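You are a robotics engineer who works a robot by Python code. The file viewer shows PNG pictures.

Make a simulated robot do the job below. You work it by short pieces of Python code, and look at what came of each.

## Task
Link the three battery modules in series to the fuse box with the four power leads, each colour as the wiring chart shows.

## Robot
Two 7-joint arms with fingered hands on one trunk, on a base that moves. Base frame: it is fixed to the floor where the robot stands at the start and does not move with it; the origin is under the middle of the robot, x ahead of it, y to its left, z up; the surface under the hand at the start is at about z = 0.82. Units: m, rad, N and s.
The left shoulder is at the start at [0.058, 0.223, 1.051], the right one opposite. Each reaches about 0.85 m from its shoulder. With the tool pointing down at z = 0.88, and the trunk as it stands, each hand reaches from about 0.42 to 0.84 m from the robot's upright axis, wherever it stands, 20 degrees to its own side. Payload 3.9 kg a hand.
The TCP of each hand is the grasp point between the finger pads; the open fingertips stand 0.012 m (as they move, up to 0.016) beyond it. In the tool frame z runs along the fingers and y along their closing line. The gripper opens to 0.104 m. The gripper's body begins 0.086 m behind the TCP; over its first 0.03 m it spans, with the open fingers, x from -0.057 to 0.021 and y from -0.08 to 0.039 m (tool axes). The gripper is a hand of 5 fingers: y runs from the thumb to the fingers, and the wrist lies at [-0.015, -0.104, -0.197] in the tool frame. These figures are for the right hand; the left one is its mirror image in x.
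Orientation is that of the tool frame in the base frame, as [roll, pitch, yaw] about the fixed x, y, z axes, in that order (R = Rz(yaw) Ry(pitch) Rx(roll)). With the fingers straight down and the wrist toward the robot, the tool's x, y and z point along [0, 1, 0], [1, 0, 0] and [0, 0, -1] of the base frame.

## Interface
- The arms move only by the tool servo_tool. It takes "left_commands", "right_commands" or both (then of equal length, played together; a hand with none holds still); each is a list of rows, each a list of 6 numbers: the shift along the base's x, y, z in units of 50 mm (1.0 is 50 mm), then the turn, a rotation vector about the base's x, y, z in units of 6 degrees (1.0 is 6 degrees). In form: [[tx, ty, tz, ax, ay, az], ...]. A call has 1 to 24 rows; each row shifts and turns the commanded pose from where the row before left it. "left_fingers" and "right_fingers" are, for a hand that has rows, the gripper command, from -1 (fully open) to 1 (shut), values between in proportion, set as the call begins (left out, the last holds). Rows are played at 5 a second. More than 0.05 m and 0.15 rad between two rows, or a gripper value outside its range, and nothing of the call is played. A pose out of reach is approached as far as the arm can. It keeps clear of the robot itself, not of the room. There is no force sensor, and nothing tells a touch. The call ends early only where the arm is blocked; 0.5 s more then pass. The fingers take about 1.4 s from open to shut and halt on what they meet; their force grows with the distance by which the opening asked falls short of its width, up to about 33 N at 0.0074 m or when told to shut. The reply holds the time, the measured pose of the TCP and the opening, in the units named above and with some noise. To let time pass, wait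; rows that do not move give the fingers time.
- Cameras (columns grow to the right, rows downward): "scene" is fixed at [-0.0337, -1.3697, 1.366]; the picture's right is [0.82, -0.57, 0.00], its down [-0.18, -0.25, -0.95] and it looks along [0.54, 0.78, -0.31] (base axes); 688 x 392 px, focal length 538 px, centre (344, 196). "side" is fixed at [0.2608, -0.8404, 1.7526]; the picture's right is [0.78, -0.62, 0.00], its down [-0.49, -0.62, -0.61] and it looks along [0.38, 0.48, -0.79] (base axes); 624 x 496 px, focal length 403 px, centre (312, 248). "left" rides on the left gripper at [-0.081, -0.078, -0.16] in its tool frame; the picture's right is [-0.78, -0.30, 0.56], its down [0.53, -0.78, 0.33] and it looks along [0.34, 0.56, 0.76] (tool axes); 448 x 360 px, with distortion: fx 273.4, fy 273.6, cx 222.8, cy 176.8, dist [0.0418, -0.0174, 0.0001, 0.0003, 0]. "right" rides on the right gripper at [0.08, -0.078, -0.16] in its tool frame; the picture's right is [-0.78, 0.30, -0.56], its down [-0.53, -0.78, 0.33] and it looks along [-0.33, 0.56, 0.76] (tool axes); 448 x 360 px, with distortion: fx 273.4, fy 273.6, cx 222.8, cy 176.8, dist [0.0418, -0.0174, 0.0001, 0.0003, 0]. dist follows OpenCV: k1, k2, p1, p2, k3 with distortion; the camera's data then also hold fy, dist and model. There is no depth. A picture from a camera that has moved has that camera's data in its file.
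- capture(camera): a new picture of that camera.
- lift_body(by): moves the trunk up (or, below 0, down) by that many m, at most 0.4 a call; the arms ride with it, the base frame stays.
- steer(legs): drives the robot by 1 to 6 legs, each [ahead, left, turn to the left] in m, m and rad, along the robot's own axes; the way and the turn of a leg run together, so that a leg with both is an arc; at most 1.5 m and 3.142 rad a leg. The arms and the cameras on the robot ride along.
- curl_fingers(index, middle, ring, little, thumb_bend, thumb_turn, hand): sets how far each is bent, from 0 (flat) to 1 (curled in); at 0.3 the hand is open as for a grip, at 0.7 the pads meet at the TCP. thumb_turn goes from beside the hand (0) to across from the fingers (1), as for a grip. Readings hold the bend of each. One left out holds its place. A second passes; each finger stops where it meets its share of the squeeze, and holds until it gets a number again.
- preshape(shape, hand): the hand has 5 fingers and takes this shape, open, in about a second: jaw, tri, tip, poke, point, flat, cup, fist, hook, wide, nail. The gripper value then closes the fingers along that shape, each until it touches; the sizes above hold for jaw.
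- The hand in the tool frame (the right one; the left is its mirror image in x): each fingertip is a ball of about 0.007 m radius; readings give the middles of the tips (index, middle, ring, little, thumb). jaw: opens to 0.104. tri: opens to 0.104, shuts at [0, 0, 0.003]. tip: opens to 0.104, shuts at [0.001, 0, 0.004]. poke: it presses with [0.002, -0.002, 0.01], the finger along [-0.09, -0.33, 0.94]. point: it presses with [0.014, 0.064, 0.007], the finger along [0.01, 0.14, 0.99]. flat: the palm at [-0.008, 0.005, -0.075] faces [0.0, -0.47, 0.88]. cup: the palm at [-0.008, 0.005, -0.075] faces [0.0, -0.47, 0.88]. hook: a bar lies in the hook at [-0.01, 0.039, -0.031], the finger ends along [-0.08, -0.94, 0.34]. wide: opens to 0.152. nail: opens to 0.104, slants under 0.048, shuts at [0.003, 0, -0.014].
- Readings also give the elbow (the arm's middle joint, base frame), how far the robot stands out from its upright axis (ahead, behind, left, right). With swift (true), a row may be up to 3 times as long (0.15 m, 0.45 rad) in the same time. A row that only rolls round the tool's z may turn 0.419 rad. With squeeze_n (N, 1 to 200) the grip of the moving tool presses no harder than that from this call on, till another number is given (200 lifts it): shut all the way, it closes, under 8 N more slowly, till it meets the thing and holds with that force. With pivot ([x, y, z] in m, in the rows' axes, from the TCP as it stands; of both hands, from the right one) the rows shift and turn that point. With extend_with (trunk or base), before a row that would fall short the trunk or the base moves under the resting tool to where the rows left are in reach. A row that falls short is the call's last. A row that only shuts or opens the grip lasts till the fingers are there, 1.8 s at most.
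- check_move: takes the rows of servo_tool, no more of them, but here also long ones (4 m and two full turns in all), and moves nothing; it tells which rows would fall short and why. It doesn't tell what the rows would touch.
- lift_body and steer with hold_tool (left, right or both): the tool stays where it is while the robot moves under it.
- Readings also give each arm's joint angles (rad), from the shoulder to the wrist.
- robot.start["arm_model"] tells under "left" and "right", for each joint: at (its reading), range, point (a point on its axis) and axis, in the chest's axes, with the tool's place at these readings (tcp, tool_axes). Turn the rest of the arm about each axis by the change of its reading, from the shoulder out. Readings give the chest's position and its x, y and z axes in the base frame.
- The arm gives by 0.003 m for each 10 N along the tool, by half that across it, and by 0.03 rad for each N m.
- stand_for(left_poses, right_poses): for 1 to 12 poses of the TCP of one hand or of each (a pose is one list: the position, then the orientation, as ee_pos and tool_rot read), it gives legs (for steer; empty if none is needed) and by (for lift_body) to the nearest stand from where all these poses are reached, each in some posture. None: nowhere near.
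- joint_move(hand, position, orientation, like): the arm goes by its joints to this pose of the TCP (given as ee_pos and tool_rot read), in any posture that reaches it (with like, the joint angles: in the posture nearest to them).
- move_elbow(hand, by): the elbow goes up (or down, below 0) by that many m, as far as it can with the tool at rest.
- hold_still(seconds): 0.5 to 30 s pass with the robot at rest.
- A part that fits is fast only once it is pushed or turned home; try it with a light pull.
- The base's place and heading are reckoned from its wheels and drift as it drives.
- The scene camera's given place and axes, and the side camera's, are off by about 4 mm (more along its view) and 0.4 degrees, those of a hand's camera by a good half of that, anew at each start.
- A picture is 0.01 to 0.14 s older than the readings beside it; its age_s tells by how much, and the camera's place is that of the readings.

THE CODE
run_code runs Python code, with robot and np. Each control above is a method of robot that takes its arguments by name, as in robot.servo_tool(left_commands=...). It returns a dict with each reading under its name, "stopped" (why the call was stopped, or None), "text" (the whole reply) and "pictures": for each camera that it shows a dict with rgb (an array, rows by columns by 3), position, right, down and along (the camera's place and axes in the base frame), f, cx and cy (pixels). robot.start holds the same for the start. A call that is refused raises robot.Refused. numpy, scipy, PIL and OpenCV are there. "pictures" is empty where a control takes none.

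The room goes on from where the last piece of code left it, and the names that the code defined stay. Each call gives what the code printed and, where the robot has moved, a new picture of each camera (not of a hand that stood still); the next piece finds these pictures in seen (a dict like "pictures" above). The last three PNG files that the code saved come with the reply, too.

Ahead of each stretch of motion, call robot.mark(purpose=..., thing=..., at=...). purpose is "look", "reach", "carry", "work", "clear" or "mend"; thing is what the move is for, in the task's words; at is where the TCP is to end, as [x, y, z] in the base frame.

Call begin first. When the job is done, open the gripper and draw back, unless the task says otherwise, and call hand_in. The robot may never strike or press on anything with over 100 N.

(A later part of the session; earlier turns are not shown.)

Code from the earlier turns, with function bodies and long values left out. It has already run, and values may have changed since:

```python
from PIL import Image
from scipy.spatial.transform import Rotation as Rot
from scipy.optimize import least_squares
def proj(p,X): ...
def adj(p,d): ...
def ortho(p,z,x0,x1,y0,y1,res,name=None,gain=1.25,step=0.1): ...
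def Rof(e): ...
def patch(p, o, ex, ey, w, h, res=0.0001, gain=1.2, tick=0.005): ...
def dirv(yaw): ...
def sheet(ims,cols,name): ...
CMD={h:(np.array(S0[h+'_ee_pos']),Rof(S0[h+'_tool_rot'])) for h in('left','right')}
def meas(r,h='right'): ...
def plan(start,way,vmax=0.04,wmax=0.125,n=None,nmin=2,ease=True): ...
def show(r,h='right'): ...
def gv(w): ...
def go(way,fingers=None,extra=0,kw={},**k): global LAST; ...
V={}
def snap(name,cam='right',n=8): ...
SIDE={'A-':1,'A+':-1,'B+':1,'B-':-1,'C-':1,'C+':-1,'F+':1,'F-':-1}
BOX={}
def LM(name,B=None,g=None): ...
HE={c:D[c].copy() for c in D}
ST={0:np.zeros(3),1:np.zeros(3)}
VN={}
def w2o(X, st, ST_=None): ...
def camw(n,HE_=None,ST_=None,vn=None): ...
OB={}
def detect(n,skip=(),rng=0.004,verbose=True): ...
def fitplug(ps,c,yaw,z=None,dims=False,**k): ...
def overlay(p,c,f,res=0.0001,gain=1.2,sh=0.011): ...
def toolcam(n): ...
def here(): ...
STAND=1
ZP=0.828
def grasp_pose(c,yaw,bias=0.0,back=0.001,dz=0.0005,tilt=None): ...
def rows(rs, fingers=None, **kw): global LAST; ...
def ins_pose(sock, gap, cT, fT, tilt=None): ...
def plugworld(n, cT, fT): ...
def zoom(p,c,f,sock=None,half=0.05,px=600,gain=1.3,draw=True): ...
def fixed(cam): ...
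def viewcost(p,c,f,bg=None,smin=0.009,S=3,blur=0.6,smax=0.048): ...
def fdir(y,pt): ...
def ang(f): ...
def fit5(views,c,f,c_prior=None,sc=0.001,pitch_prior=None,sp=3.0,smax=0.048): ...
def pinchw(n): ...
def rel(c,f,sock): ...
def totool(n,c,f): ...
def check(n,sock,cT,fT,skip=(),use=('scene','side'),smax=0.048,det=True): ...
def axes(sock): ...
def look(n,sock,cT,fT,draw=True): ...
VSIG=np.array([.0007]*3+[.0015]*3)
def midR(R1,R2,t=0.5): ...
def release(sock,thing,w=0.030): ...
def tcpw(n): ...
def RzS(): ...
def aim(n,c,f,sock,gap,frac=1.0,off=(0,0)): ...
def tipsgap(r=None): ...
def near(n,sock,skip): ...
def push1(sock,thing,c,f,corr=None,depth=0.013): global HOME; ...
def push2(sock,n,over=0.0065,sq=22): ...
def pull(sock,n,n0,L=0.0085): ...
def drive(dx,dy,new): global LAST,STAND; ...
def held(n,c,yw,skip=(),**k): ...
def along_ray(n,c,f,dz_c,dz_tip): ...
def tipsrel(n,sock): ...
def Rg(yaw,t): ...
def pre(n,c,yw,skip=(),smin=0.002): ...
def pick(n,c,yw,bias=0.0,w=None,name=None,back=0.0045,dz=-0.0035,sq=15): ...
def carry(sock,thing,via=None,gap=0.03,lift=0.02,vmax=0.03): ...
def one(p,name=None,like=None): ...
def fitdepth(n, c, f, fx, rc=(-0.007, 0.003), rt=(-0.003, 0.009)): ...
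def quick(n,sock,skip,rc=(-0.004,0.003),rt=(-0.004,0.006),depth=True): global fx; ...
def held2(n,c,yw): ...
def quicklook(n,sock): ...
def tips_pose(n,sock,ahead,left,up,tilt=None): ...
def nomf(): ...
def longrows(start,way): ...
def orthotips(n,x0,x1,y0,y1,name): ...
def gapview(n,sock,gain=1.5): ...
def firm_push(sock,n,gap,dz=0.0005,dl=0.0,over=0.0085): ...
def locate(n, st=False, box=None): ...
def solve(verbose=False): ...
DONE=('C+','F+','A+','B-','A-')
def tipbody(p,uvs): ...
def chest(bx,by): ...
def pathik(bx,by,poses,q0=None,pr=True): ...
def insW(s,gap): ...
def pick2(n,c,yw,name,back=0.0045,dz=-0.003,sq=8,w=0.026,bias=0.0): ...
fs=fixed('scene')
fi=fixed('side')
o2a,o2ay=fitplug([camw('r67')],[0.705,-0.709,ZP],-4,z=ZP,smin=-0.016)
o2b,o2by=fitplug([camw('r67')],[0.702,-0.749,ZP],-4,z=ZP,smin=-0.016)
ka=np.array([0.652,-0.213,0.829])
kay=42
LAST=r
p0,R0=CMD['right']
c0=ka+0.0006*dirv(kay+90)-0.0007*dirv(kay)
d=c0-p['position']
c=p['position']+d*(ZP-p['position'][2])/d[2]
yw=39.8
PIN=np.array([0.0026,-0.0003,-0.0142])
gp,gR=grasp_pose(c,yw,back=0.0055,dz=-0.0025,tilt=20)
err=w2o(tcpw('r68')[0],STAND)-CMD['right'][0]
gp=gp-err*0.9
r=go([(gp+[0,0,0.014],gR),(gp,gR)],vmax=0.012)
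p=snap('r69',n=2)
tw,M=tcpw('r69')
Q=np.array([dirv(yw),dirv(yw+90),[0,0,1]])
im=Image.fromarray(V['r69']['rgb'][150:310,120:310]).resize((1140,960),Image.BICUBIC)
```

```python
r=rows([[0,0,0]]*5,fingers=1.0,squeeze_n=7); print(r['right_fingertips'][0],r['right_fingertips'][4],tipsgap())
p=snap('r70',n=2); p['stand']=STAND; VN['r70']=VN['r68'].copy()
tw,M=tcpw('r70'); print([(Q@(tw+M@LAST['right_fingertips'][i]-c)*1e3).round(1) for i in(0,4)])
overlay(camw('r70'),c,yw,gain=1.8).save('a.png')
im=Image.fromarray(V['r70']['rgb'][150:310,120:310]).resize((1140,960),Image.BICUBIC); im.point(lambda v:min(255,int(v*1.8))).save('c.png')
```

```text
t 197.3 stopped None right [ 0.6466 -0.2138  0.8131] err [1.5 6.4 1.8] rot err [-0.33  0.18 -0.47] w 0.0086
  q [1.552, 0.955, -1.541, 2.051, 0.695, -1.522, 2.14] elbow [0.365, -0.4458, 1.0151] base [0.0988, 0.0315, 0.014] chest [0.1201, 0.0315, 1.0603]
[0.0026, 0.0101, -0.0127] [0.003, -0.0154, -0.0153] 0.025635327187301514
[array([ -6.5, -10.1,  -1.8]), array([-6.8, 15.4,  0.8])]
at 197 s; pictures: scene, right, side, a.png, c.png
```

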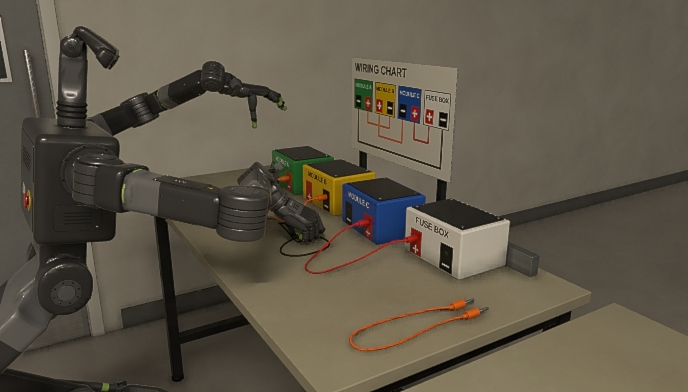

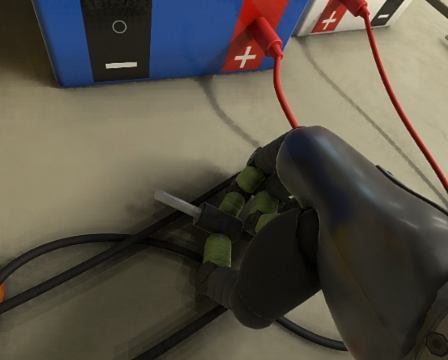

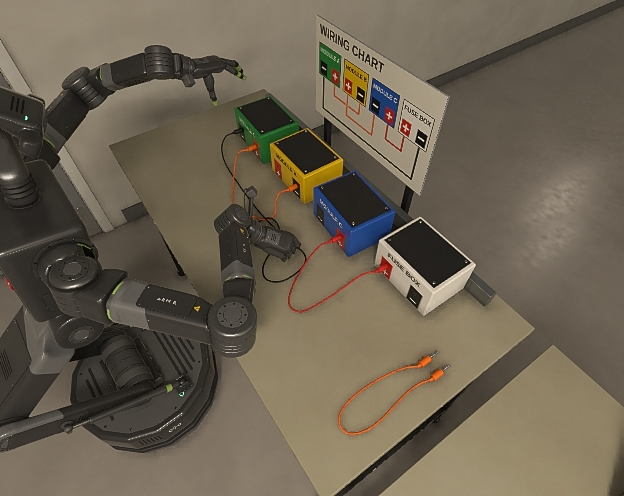

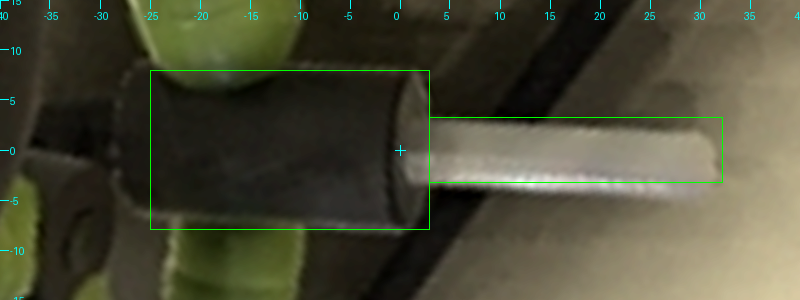

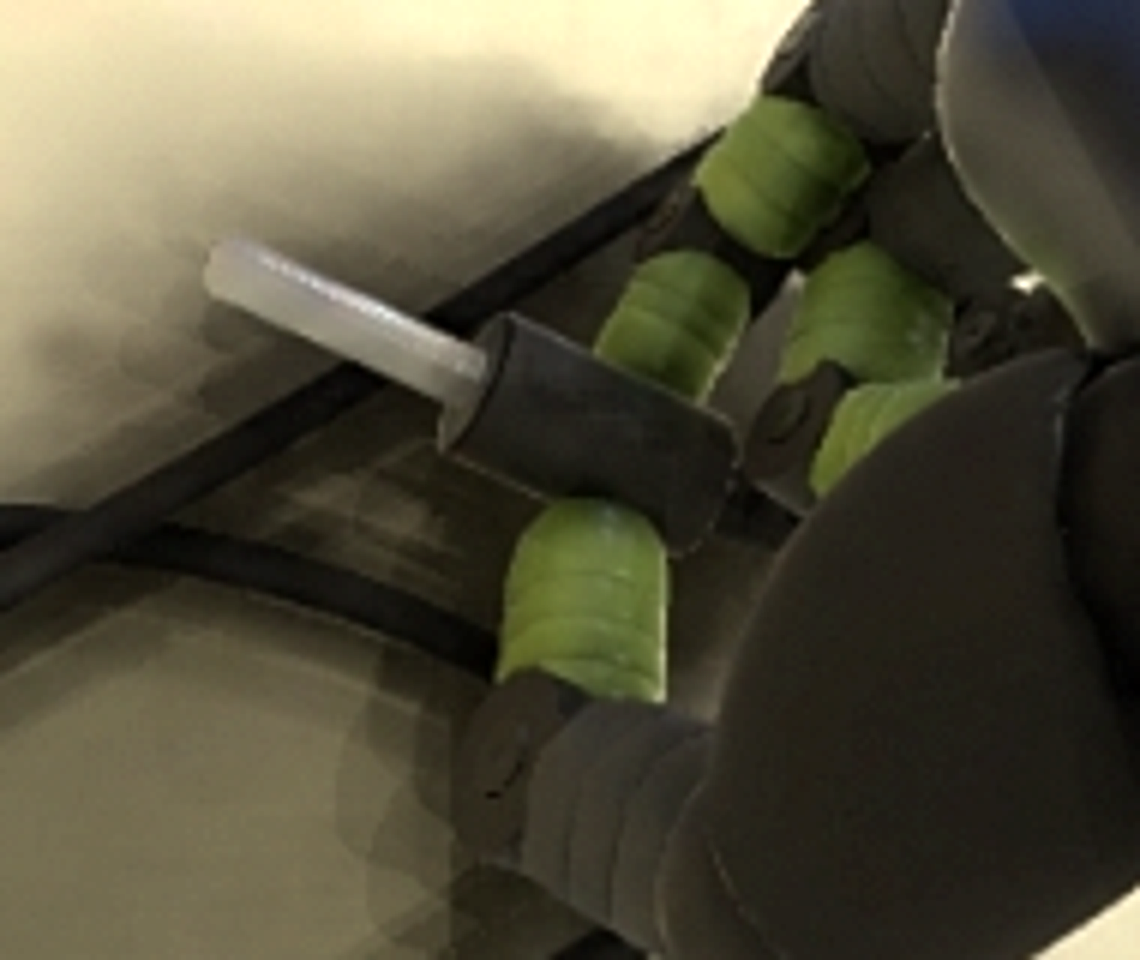

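```python
tw,M=tcpw('r70'); f=fdir(yw-0.0,15.); pinch=tw+M@np.array([0.0028,-0.0027,-0.014])
cT,fT=totool('r70',pinch+[0,0,0.003]+0.006*f,f); print(cT,fT)
ip,iR=ins_pose('F-',0.008,cT,fT,tilt=5); print(ip,iR)
p0,R0=CMD['right']
w1=[(p0+[0,0,0.008],R0),(p0+[0,-0.002,0.017],R0),(np.array([0.635,-0.27,0.848]),midR(R0,iR,0.35)),(np.array([0.625,-0.45,0.85]),midR(R0,iR,0.95))]
w2=[(np.array([0.645,-0.64,0.85]),iR),(ip,iR),ins_pose('F-',-0.033,cT,fT,tilt=5)]
print(robot.check_move(right_commands=longrows(CMD['right'],w1+w2))['text'])
pathik(0.0988,0.0315,[('a',w1[-1]),('b',w2[0]),('ip',w2[1]),('in10',ins_pose('F-',-0.011,cT,fT,tilt=5)),('in',w2[2])])
```

```text
[ 0.0098 -0.0027 -0.0163] [ 0.9967 -0.0074  0.0803]
[ 0.738  -0.5756  0.8515] [[ 0.9946 -0.0656  0.0802]
 [-0.0654 -0.9978 -0.0053]
 [ 0.0803  0.0001 -0.9968]]
right hand would fall short: row 7 (row 7: joint 4 at its end (1 is at the shoulder); short by 0.031 m and 0.0 rad; the last pose is in reach with the trunk moved by -0.1 m; with extend_with the robot looks for a place from which the rows are in reach)
right fingertips at the last pose, as now bent (base frame): [[0.782, -0.582, 0.866], [0.768, -0.568, 0.904], [0.752, -0.563, 0.91], [0.741, -0.561, 0.915], [0.784, -0.557, 0.868]]
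(0.0988, 0.0315) a e0.000 m0.30(j6) | b e0.000 m0.63(j6) | ip e0.000 m0.33(j4) | in10 e0.009 m0.11(j4) | in e0.023 m0.10(j4)
at 197 s; pictures: scene, side
```

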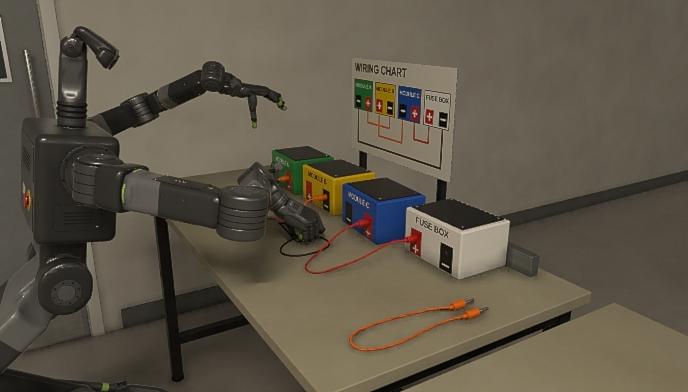

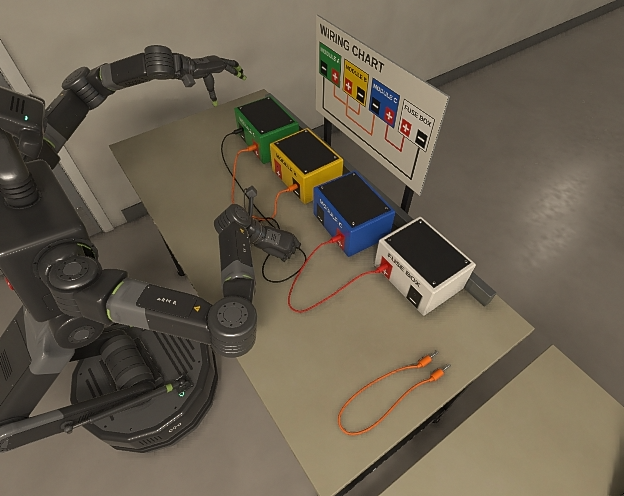

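```python
robot.mark(purpose='carry',thing='free plug of the black lead to Fuse-',at=list(map(float,ip)))
rs,end=plan((w1[1][0],R0),w1[2:],vmax=0.035,wmax=0.1)
rs=[[0,0,0.16,0,0,0],[0,-0.04,0.18,0,0,0]]+rs; print(len(rs))
r=robot.servo_tool(right_commands=rs); LAST=r; CMD['right']=end; show(r); print(tipsgap(),r['right_fingertips'][0],r['right_fingertips'][4])
im=Image.fromarray(r['pictures']['right']['rgb'][150:310,120:310]).resize((1140,960),Image.BICUBIC) if 'right' in r['pictures'] else None
if im: im.point(lambda v:min(255,int(v*1.5))).save('c.png')
```

```text
12
t 200.8 stopped None right [ 0.6255 -0.4444  0.8524] err [0.5 5.6 2.4] rot err [-0.46  0.66 -0.04] w 0.0078
  q [1.646, 1.108, -1.47, 1.635, 0.923, -1.859, 2.061] elbow [0.3249, -0.4754, 1.0404] base [0.0988, 0.0314, 0.014] chest [0.1201, 0.0321, 1.061]
0.02649264048750143 [0.0027, 0.0109, -0.0118] [0.0034, -0.0155, -0.0139]
at 201 s; pictures: scene, right, side
```

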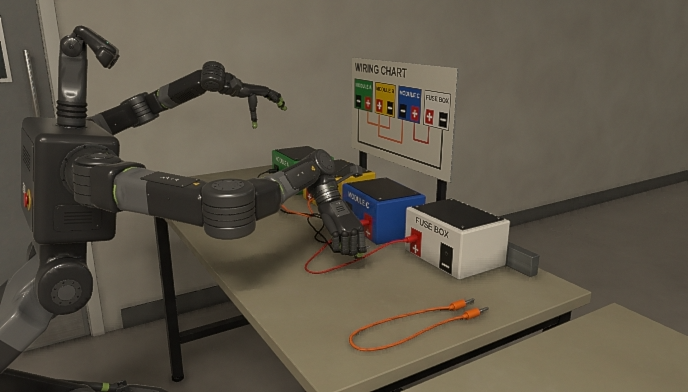

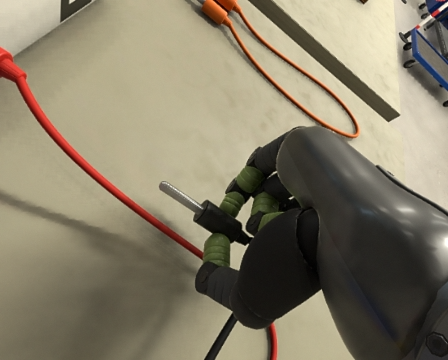

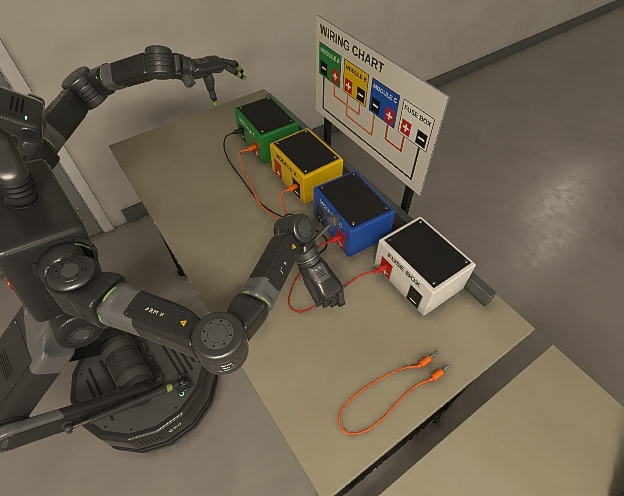

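```python
fx={k:adj(one(seen[k]),HE[k]+VN[m]) for k,m in(('scene','sc'),('side','si'))}
def big(p,x0,y0,x1,y1,s,g=1.5):
    return Image.fromarray(p['rgb'][y0:y1,x0:x1]).resize(((x1-x0)*s,(y1-y0)*s),Image.BICUBIC).point(lambda v:min(255,int(v*g)))
big(seen['side'],200,110,370,320,5).save('a.png'); big(seen['scene'],240,140,430,290,6).save('b.png')
one(seen['right'],'r71'); overlay(toolcam('r71'),cT,fT,gain=1.6).save('c.png')
```

```text
at 201 s; pictures: a.png, b.png, c.png
```

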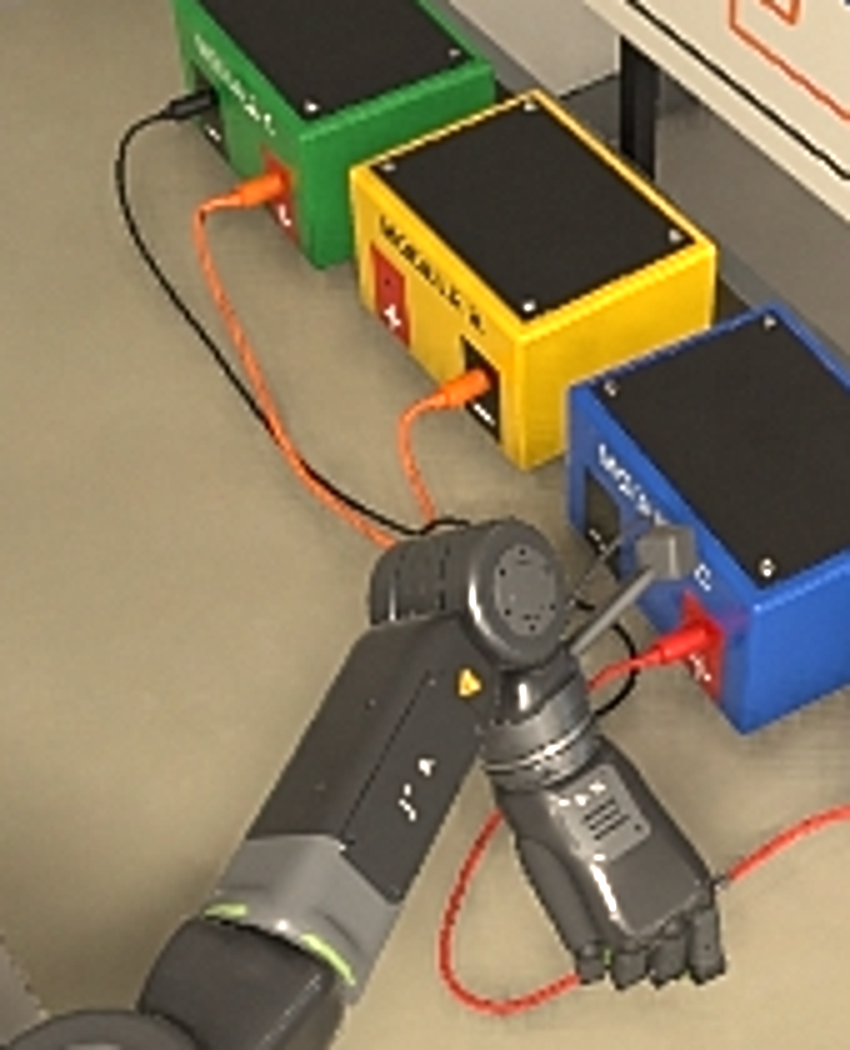

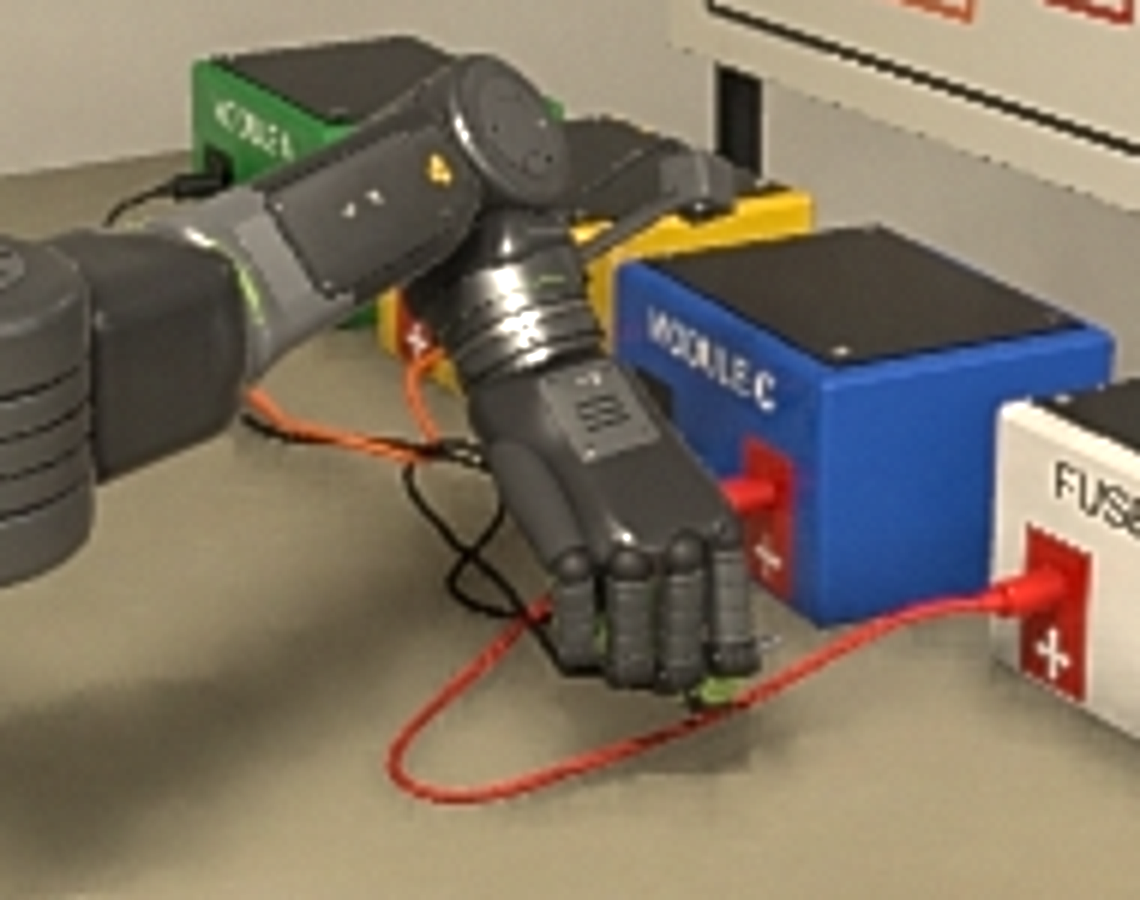

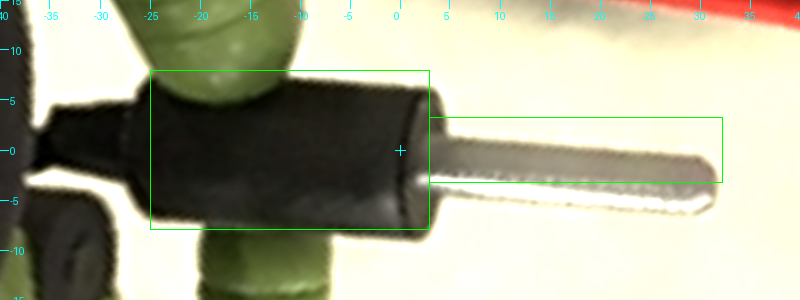

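```python
def rebase(err,rerr):
    pm,Rm=meas(LAST); CMD['right']=(pm-err,Rot.from_rotvec(-rerr).as_matrix()@Rm)
def errnow():
    pm,Rm=meas(LAST); return pm-CMD['right'][0],Rot.from_matrix(Rm@CMD['right'][1].T).as_rotvec()
e0=errnow()
r=drive(0.018,-0.09,4); rebase(*e0); print(tipsgap())
fT=Rot.from_rotvec([0,0,np.radians(3.5)]).as_matrix()@fT
ip,iR=ins_pose('F-',0.014,cT,fT,tilt=5); ip=ip-[0.002,0.0055,0.001]
if tipsgap()>0.022:
    r=go([(np.array([0.675,-0.615,0.85]),iR),(ip-0.02*axes('F-')[0]-[0,0.012,0],iR),(ip,iR)],vmax=0.035); print(tipsgap(),r['right_fingertips'][0],r['right_fingertips'][4])
```

```text
t 203.3 stopped None right [ 0.6445 -0.5346  0.8532] err [4.3 6.  3.2] rot err [-0.52  0.61  0.24] w 0.0071
  q [1.646, 1.108, -1.47, 1.634, 0.923, -1.859, 2.061] elbow [0.3444, -0.5635, 1.0451] base [0.1184, -0.0545, 0.005] chest [0.1392, -0.0583, 1.0602]
[0.728, 0.422, 0.494, 0.575]
0.026079493860119294
t 205.1 stopped None right [ 0.7307 -0.5762  0.8511] err [0.5 5.  0.6] rot err [-0.28  0.61  0.19] w 0.0075
  q [1.662, 0.888, -1.466, 1.122, 0.857, -1.679, 1.787] elbow [0.4016, -0.5216, 1.0415] base [0.1184, -0.0545, 0.005] chest [0.14, -0.0588, 1.062]
0.024035182545593448 [0.0041, 0.0103, -0.0118] [0.0017, -0.0134, -0.015]
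at 205 s; pictures: scene, right, left, side
```

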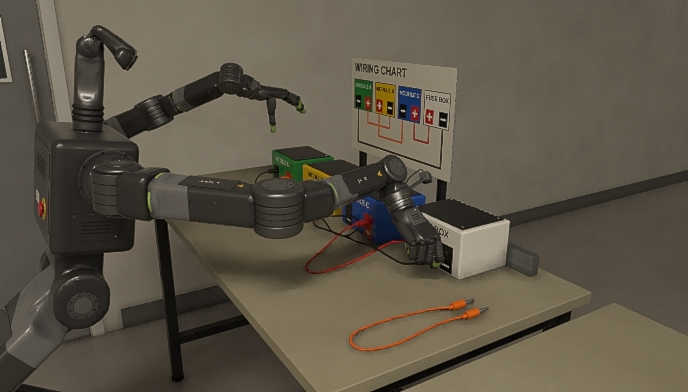

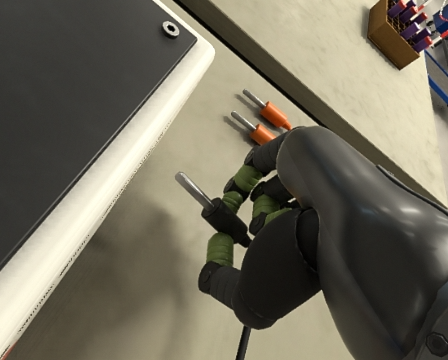

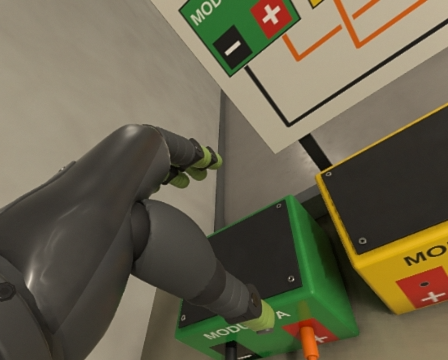

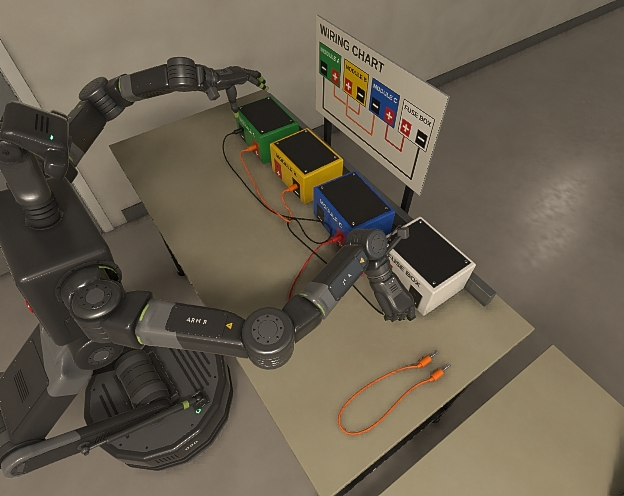

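```python
one(seen['right'],'r72'); detect('r72',skip=tuple(SIDE),rng=0.008)
fx={k:adj(one(seen[k]),HE[k]+VN[m]) for k,m in(('scene','sc'),('side','si'))}
f1=Rot.from_rotvec([0,0,np.radians(15)]).as_matrix()@fT
overlay(toolcam('r72'),cT,f1,gain=1.4).save('c.png')
sheet([big(seen['side'],340,240,460,340,7),big(seen['scene'],380,210,500,300,7)],1,'a.png')
big(seen['right'],110,130,310,310,5,1.3).save('b.png')
```

```text
r72 FFR(0.69 -3.1 -0.4)
at 205 s; pictures: c.png, a.png, b.png
```

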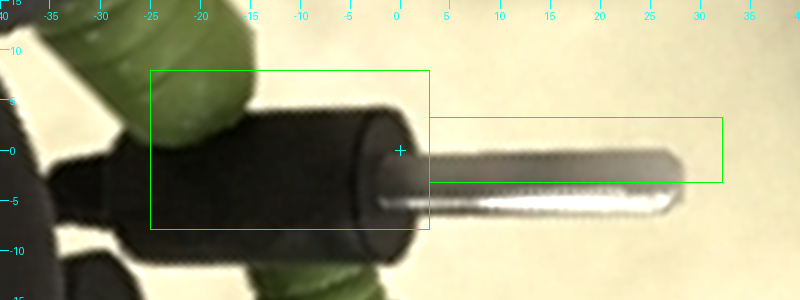

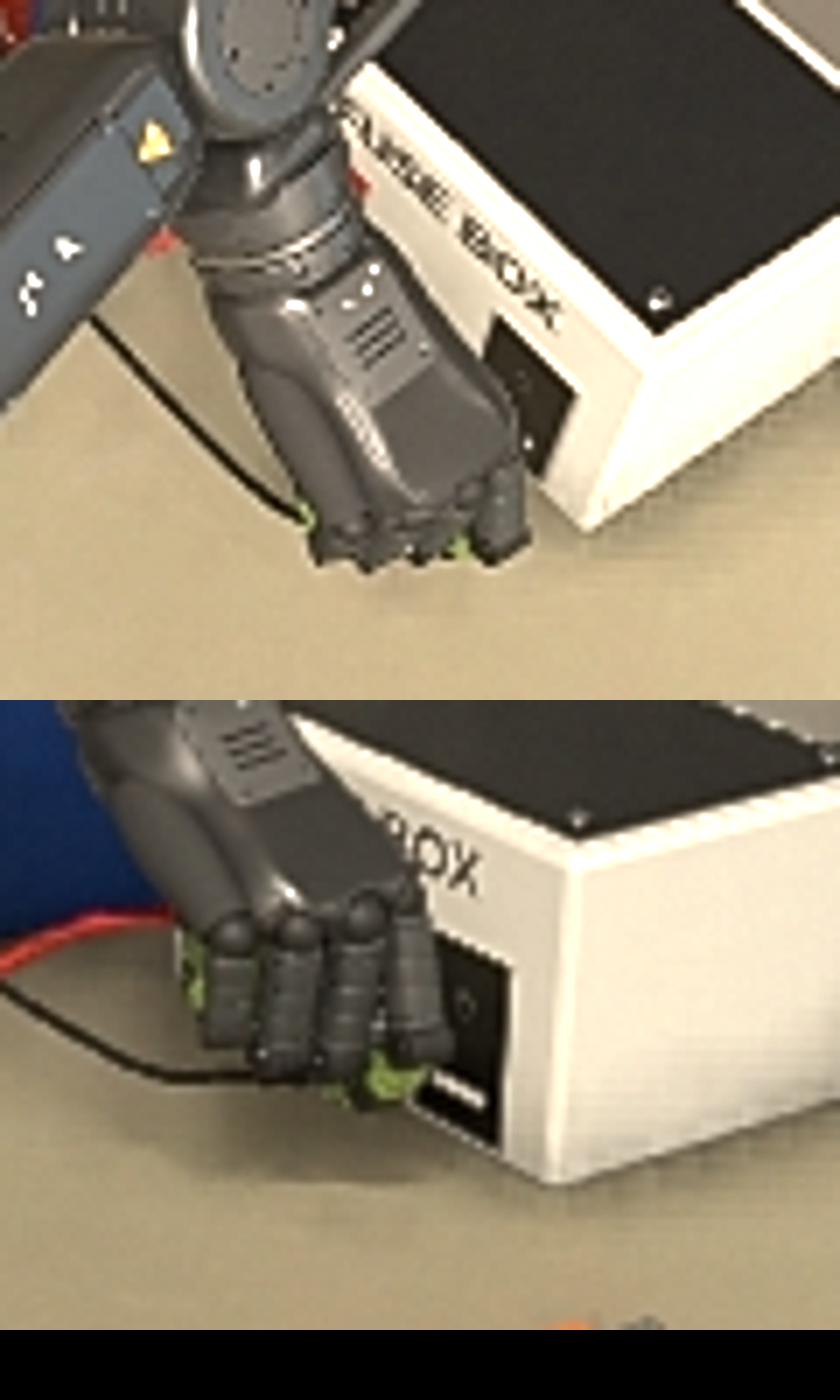

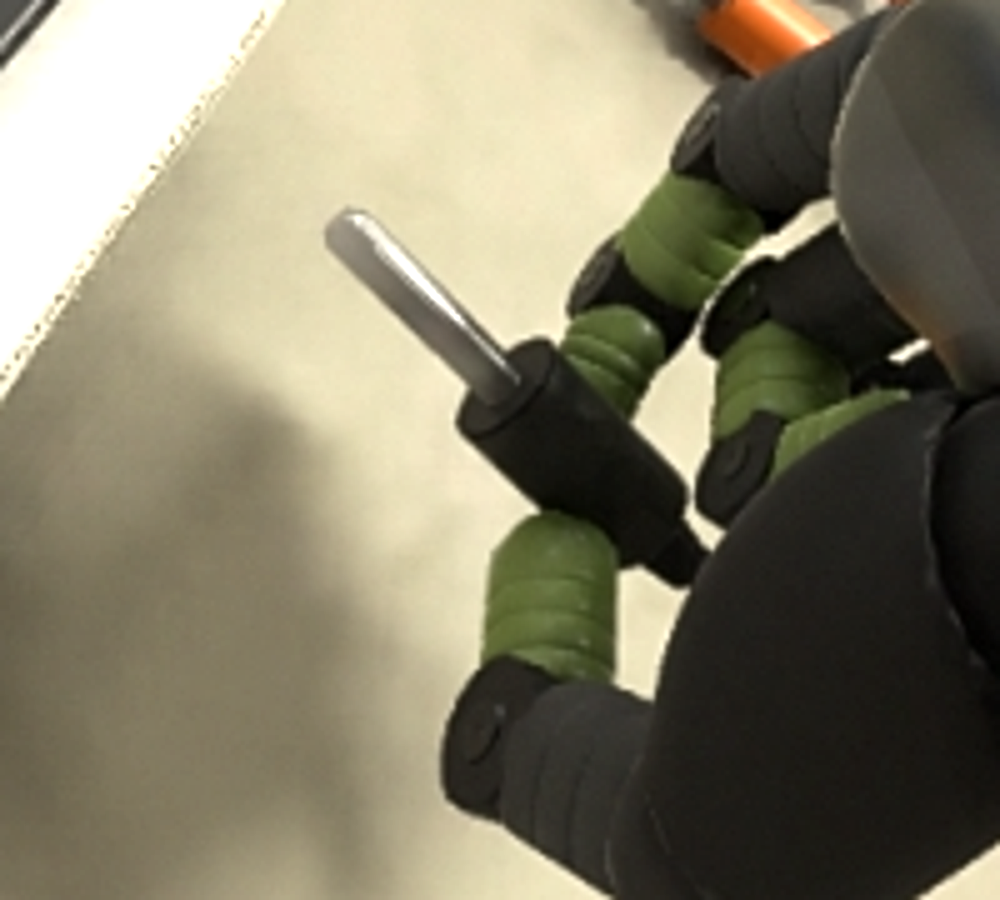

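```python
ortho(fx['side'],0.826,0.45,0.82,-0.62,0.10,0.0006,'a.png',gain=1.4,step=0.05); ortho(fx['scene'],0.826,0.45,0.82,-0.62,0.10,0.0006,'b.png',gain=1.4,step=0.05)
```

```text
at 205 s; pictures: a.png, b.png
```

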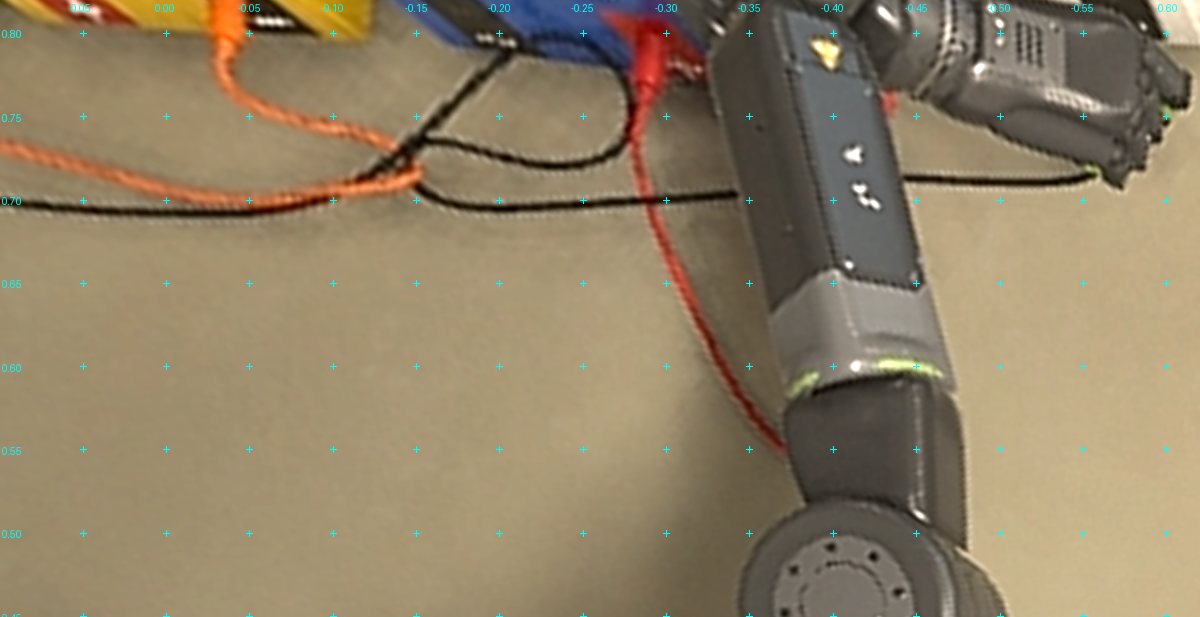

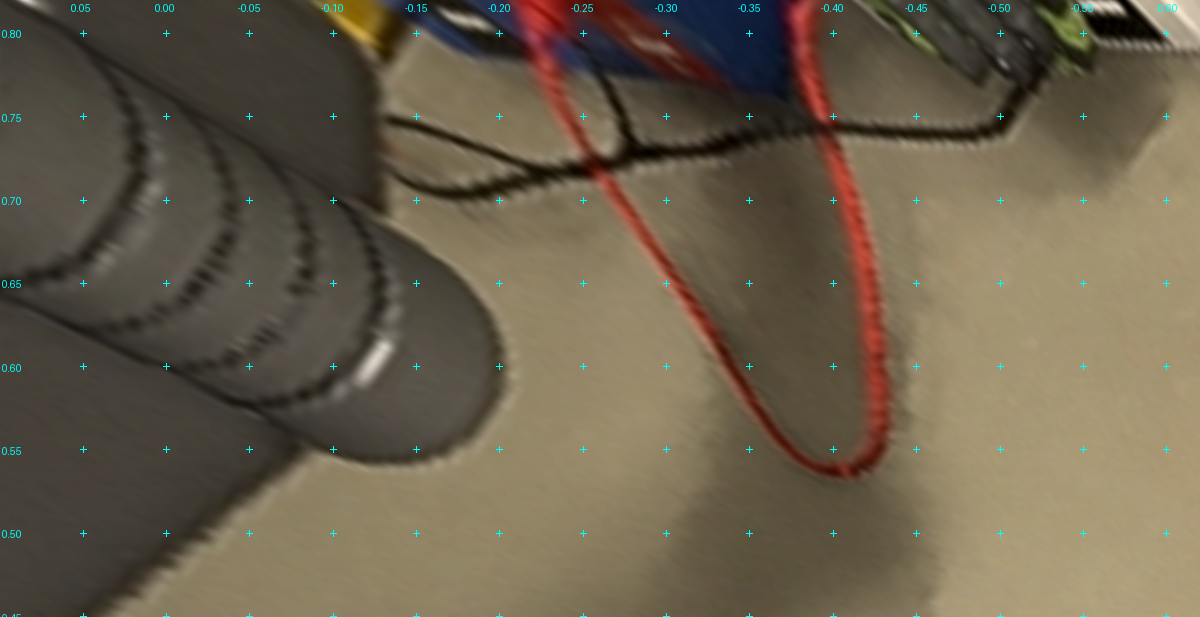

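```python
ortho(fx['side'],0.823,0.38,0.82,-0.86,-0.50,0.0005,'a.png',gain=1.2,step=0.05)
```

```text
at 205 s; pictures: a.png
```

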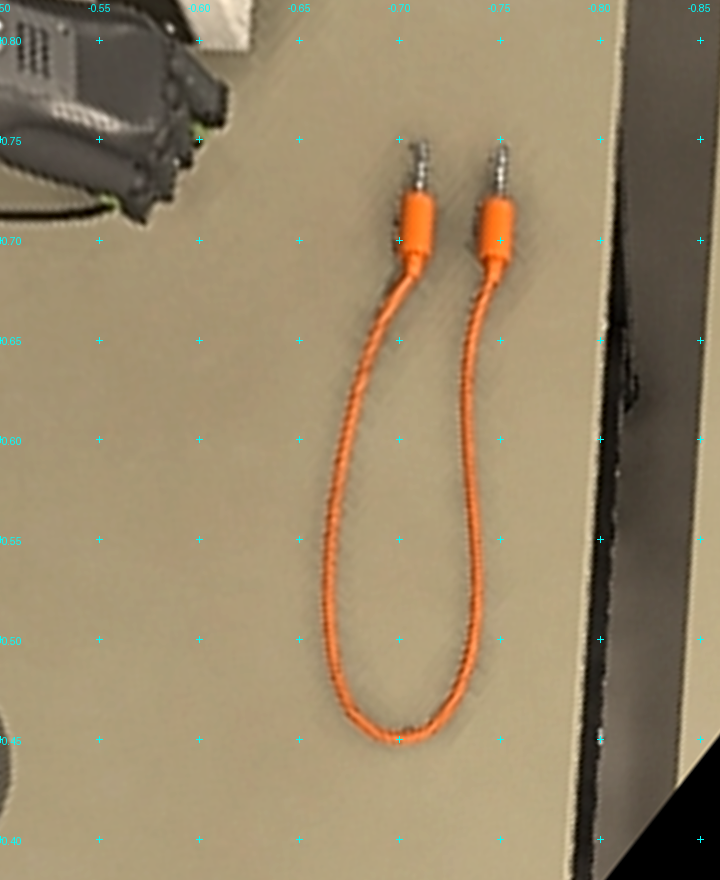

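```python
robot.mark(purpose='mend',thing='free plug of the black lead (turned in the pinch): draw slack and set it down',at=[0.68,-0.60,0.814])
p0,R0=CMD['right']
wayd=[(np.array([0.685,-0.625,0.842]),Rg(-10,5)),(np.array([0.622,-0.682,0.838]),Rg(-22,5)),(np.array([0.655,-0.635,0.832]),Rg(-5,5)),(np.array([0.678,-0.603,0.822]),Rg(8,5)),(np.array([0.680,-0.602,0.8125]),Rg(8,5))]
t=robot.check_move(right_commands=longrows(CMD['right'],wayd))['text']; print(t)
if t.startswith('every'):
    r=go(wayd,vmax=0.025,wmax=0.1); print(tipsgap(),r['right_fingertips'][0],r['right_fingertips'][4])
```

```text
every row is in reach
right fingertips at the last pose, as now bent (base frame): [[0.685, -0.607, 0.826], [0.668, -0.597, 0.871], [0.65, -0.597, 0.877], [0.638, -0.597, 0.881], [0.68, -0.583, 0.829]]
t 208.3 stopped None right [ 0.6816 -0.5967  0.8146] err [1.6 5.3 2.1] rot err [-0.48  0.29  0.27] w 0.0071
  q [1.555, 1.117, -1.454, 1.414, 0.843, -1.557, 1.778] elbow [0.3379, -0.5642, 1.0268] base [0.1184, -0.0544, 0.005] chest [0.1397, -0.0592, 1.0616]
0.02443828962918641 [0.0034, 0.0101, -0.013] [0.0027, -0.0142, -0.0155]
at 208 s; pictures: scene, right, side
```

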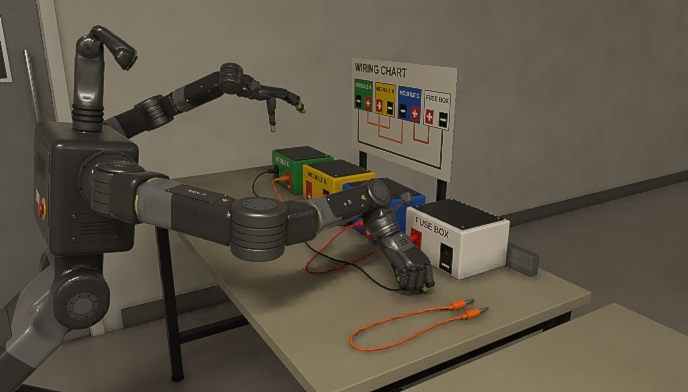

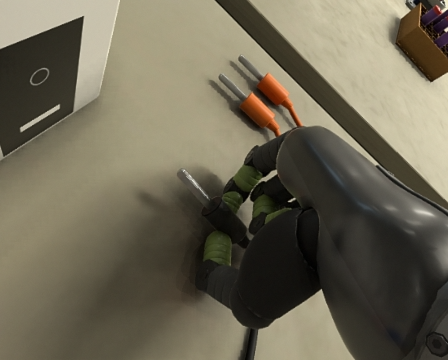

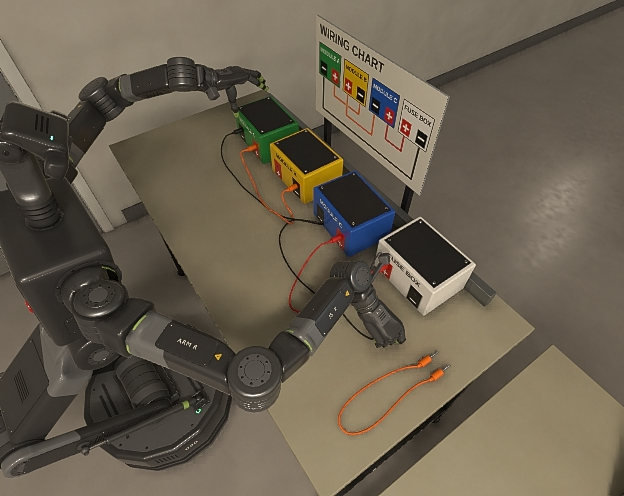

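```python
p0,R0=CMD['right']; pin0=p0+R0@PIN
robot.mark(purpose='reach',thing='free plug of the black lead',at=list(map(float,pin0)))
R1=Rg(-6,26); pin1=pin0+[0,0,0.014]
r=rows([[0,0,0]]*2,fingers=gv(0.028),squeeze_n=7)
r=go([(p0+[0,0,0.006],R0),(pin1-R1@PIN,R1)],vmax=0.01,wmax=0.11)
p=snap('r73',n=6); p['stand']=STAND; VN['r73']=np.zeros(6); detect('r73',skip=DONE,rng=0.008); locate('r73',st=True); detect('r73',skip=DONE)
tw,M=tcpw('r73'); c=tw+M@PIN; c[2]=ZP; c=c+0.005*dirv(-8)
overlay(camw('r73'),c,-8,gain=1.6).save('a.png'); print(c)
```

```text
t 210.4 stopped None right [ 0.6814 -0.5969  0.8149] err [1.4 5.1 2.4] rot err [-0.41  0.19  0.1 ] w 0.0291
  q [1.555, 1.117, -1.454, 1.414, 0.843, -1.557, 1.78] elbow [0.3391, -0.5666, 1.0294] base [0.1184, -0.0544, 0.005] chest [0.1397, -0.0591, 1.0616]
t 212.1 stopped None right [ 0.6871 -0.5986  0.8278] err [2.  3.6 0.8] rot err [-0.42  0.72 -0.08] w 0.029
  q [1.508, 1.204, -1.445, 1.595, 0.714, -1.503, 2.279] elbow [0.3131, -0.5802, 1.0278] base [0.1184, -0.0544, 0.005] chest [0.1393, -0.0591, 1.0613]
r73 
Traceback (most recent call last):
  File "code117", line 6, in <module>
    p=snap('r73',n=6); p['stand']=STAND; VN['r73']=np.zeros(6); detect('r73',skip=DONE,rng=0.008); locate('r73',st=True); detect('r73',skip=DONE)
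                                                                                                   ~~~~~~^^^^^^^^^^^^^^^
  File "code88", line 12, in locate
    s=least_squares(f,np.zeros(12),x_scale=0.001,loss='soft_l1',f_scale=2); S,B=un(s.x); ST.update(S); BOX.update(B); VN[n]=s.x[:6]
  File "code88", line 10, in f
    S,B=un(v); e=proj(camw(n,None,S,v[:6]),np.array([LM(k,B) for k in ks]))-uv
                 ~~~~^^^^^^^^^^^^^^^^^^^^^^^^^^^^^^^^^^^^^^^^^^^^^^^^^^^^^^
  File "code4", line 9, in proj
    X=np.atleast_2d(X); c=(X-p['position'])@camR(p); x=c[:,0]/c[:,2]; y=c[:,1]/c[:,2]
                           ~^~~~~~~~~~~~~~
ValueError: operands could not be broadcast together with shapes (1,0) (3,)
at 212 s; pictures: scene, right, side
```

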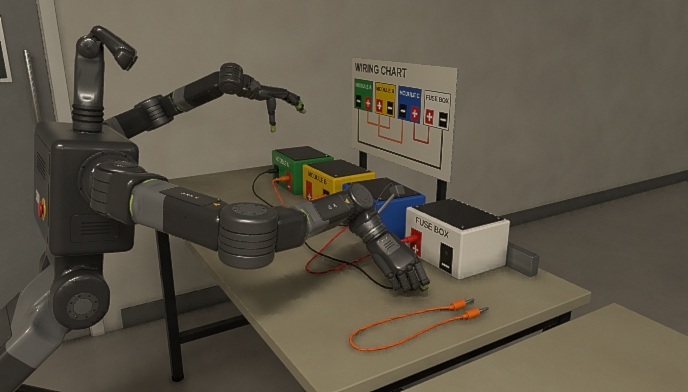

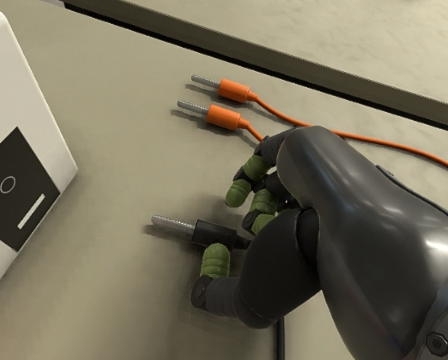

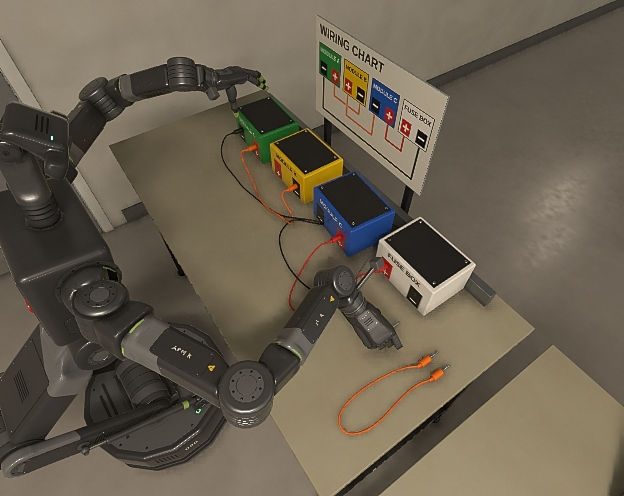

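```python
ywF=BOX['F'][2]
patch(camw('r73'),LM('F-')-[0,0,0.012],dirv(ywF-90),np.array([0,0,1.]),0.06,0.06,res=0.0001,gain=1.8).save('b.png')
print(LM('F-'),LM('F-s'),proj(camw('r73'),np.array([LM('F-'),LM('F-s')])))
tw,M=tcpw('r73'); c=tw+M@PIN; c[2]=ZP; c=c+0.005*dirv(0)
overlay(camw('r73'),c,0,gain=1.6).save('a.png'); print(c)
```

```text
[ 0.7968 -0.5794  0.8685] [ 0.7968 -0.5794  0.8388] [[ -0.0469 183.8075]
 [ 25.2641 210.2726]]
[ 0.6852 -0.5997  0.828 ]
at 212 s; pictures: b.png, a.png
```

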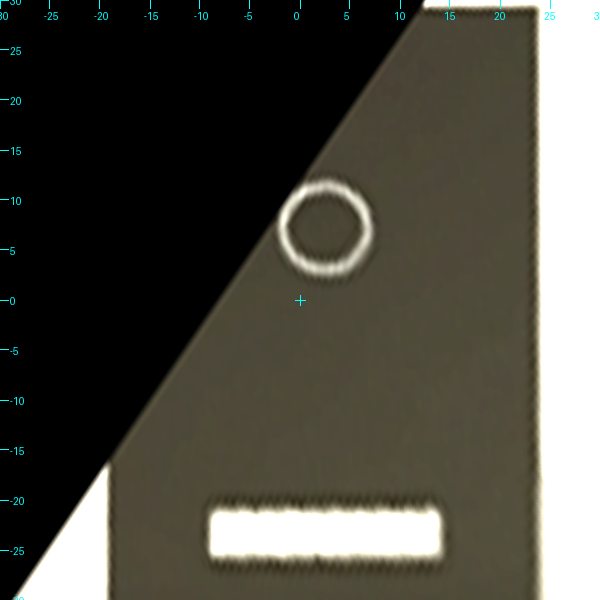

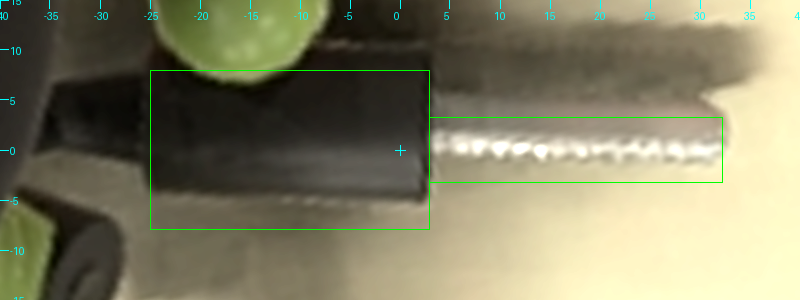

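```python
q=camw('r73'); ex=dirv(ywF-90); o=LM('F-')-[0,0,0.012]
OB['r73']={'F-':proj(q,o+0.00255*ex+[0,0,0.0072])[0],'F-s':proj(q,o+0.00255*ex+[0,0,-0.0233])[0]}
def joint(ns,st):
    s0=ST[st].copy()
    def f(v):
        S=dict(ST); S[st]=s0+v[:3]; out=[v[:3]/np.array([0.01,0.01,0.004])]
        for i,n in enumerate(ns):
            vn=v[3+6*i:9+6*i]; ks=list(OB[n]); e=proj(camw(n,None,S,vn),np.array([LM(k) for k in ks]))-np.array([OB[n][k] for k in ks])
            out+=[e.ravel()/0.25,vn/VSIG]
        return np.concatenate(out)
    s=least_squares(f,np.zeros(3+6*len(ns)),x_scale=0.001); ST[st]=s0+s.x[:3]
    for i,n in enumerate(ns): VN[n]=s.x[3+6*i:9+6*i]; print(n,(VN[n]*1e3).round(1))
    print(ST[st]*1e3,'cost',s.cost)
tw0=tcpw('r73')[0]; joint(['r72','r73'],4); print(tcpw('r73')[0]-tw0)
c=c+(tcpw('r73')[0]-tw0)*[1,1,0]+0.0031*dirv(90)+0.0002*dirv(0); yw=-1.7
overlay(camw('r73'),c,yw,gain=1.6).save('a.png'); print(c)
print(fitplug([camw('r73')],o2a,o2ay,z=ZP,smin=-0.016),fitplug([camw('r73')],o2b,o2by,z=ZP,smin=-0.016))
```

```text
r72 [ 0.2 -0.1 -0.   0.1  0.1  0.1]
r73 [-0.1 -0.1 -0.3 -0.1 -0.1 -0.1]
[-4.4393  1.8944  5.7505] cost 0.4929770649146141
[0.0033 0.0007 0.0003]
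[ 0.6888 -0.5959  0.828 ]
(array([ 0.7033, -0.7053,  0.828 ]), np.float64(-6.351057278277351)) (array([ 0.7006, -0.7436,  0.828 ]), np.float64(-4.08141162275987))
at 212 s; pictures: a.png
```

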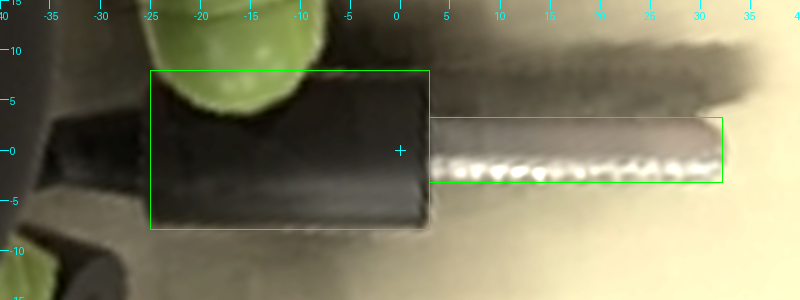

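```python
def tipsQ(n,c,yw):
    tw,M=tcpw(n); Q=np.array([dirv(yw),dirv(yw+90),[0,0,1]]); return [(Q@(tw+M@V[n]['read']['right_fingertips'][i]-c)*1e3).round(1) for i in(0,4)]
gp,gR=grasp_pose(c,yw,back=0.004,dz=-0.002,tilt=26,bias=0.0005)
e,re=errnow(); err=w2o(tcpw('r73')[0],STAND)-CMD['right'][0]; err[2]=0; gp=gp-err; gR=Rot.from_rotvec(-re*[0,0,1]).as_matrix()@gR; print(err)
r=go([(gp+[0,0,0.008],gR),(gp,gR)],vmax=0.008)
r=rows([[0,0,0]]*5,fingers=1.0,squeeze_n=7); print(r['right_fingertips'][0],r['right_fingertips'][4],tipsgap())
p=snap('r74',n=2); p['stand']=STAND; VN['r74']=VN['r73'].copy(); print(tipsQ('r74',c,yw))
overlay(camw('r74'),c,yw,gain=1.8).save('a.png')
```

```text
[-0.0001  0.0042  0.    ]
t 213.2 stopped None right [ 0.6878 -0.5935  0.8141] err [1.2 4.6 2. ] rot err [-0.53  0.63  0.05] w 0.029
  q [1.477, 1.225, -1.45, 1.614, 0.7, -1.421, 2.248] elbow [0.3057, -0.5811, 1.0239] base [0.1184, -0.0544, 0.005] chest [0.139, -0.059, 1.0614]
t 214.9 stopped None right [ 0.6872 -0.5934  0.8144] err [0.6 4.7 2.3] rot err [-0.53  0.63  0.05] w 0.01
  q [1.475, 1.223, -1.45, 1.614, 0.7, -1.421, 2.248] elbow [0.3069, -0.579, 1.0251] base [0.1184, -0.0544, 0.005] chest [0.1389, -0.0589, 1.0613]
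[0.0035, 0.0104, -0.0128] [0.0027, -0.0151, -0.0151] 0.025616010618361326
[array([-2.2, -8.8, -1.1]), array([-3.9, 16.7,  0.4])]
at 215 s; pictures: scene, right, side, a.png
```

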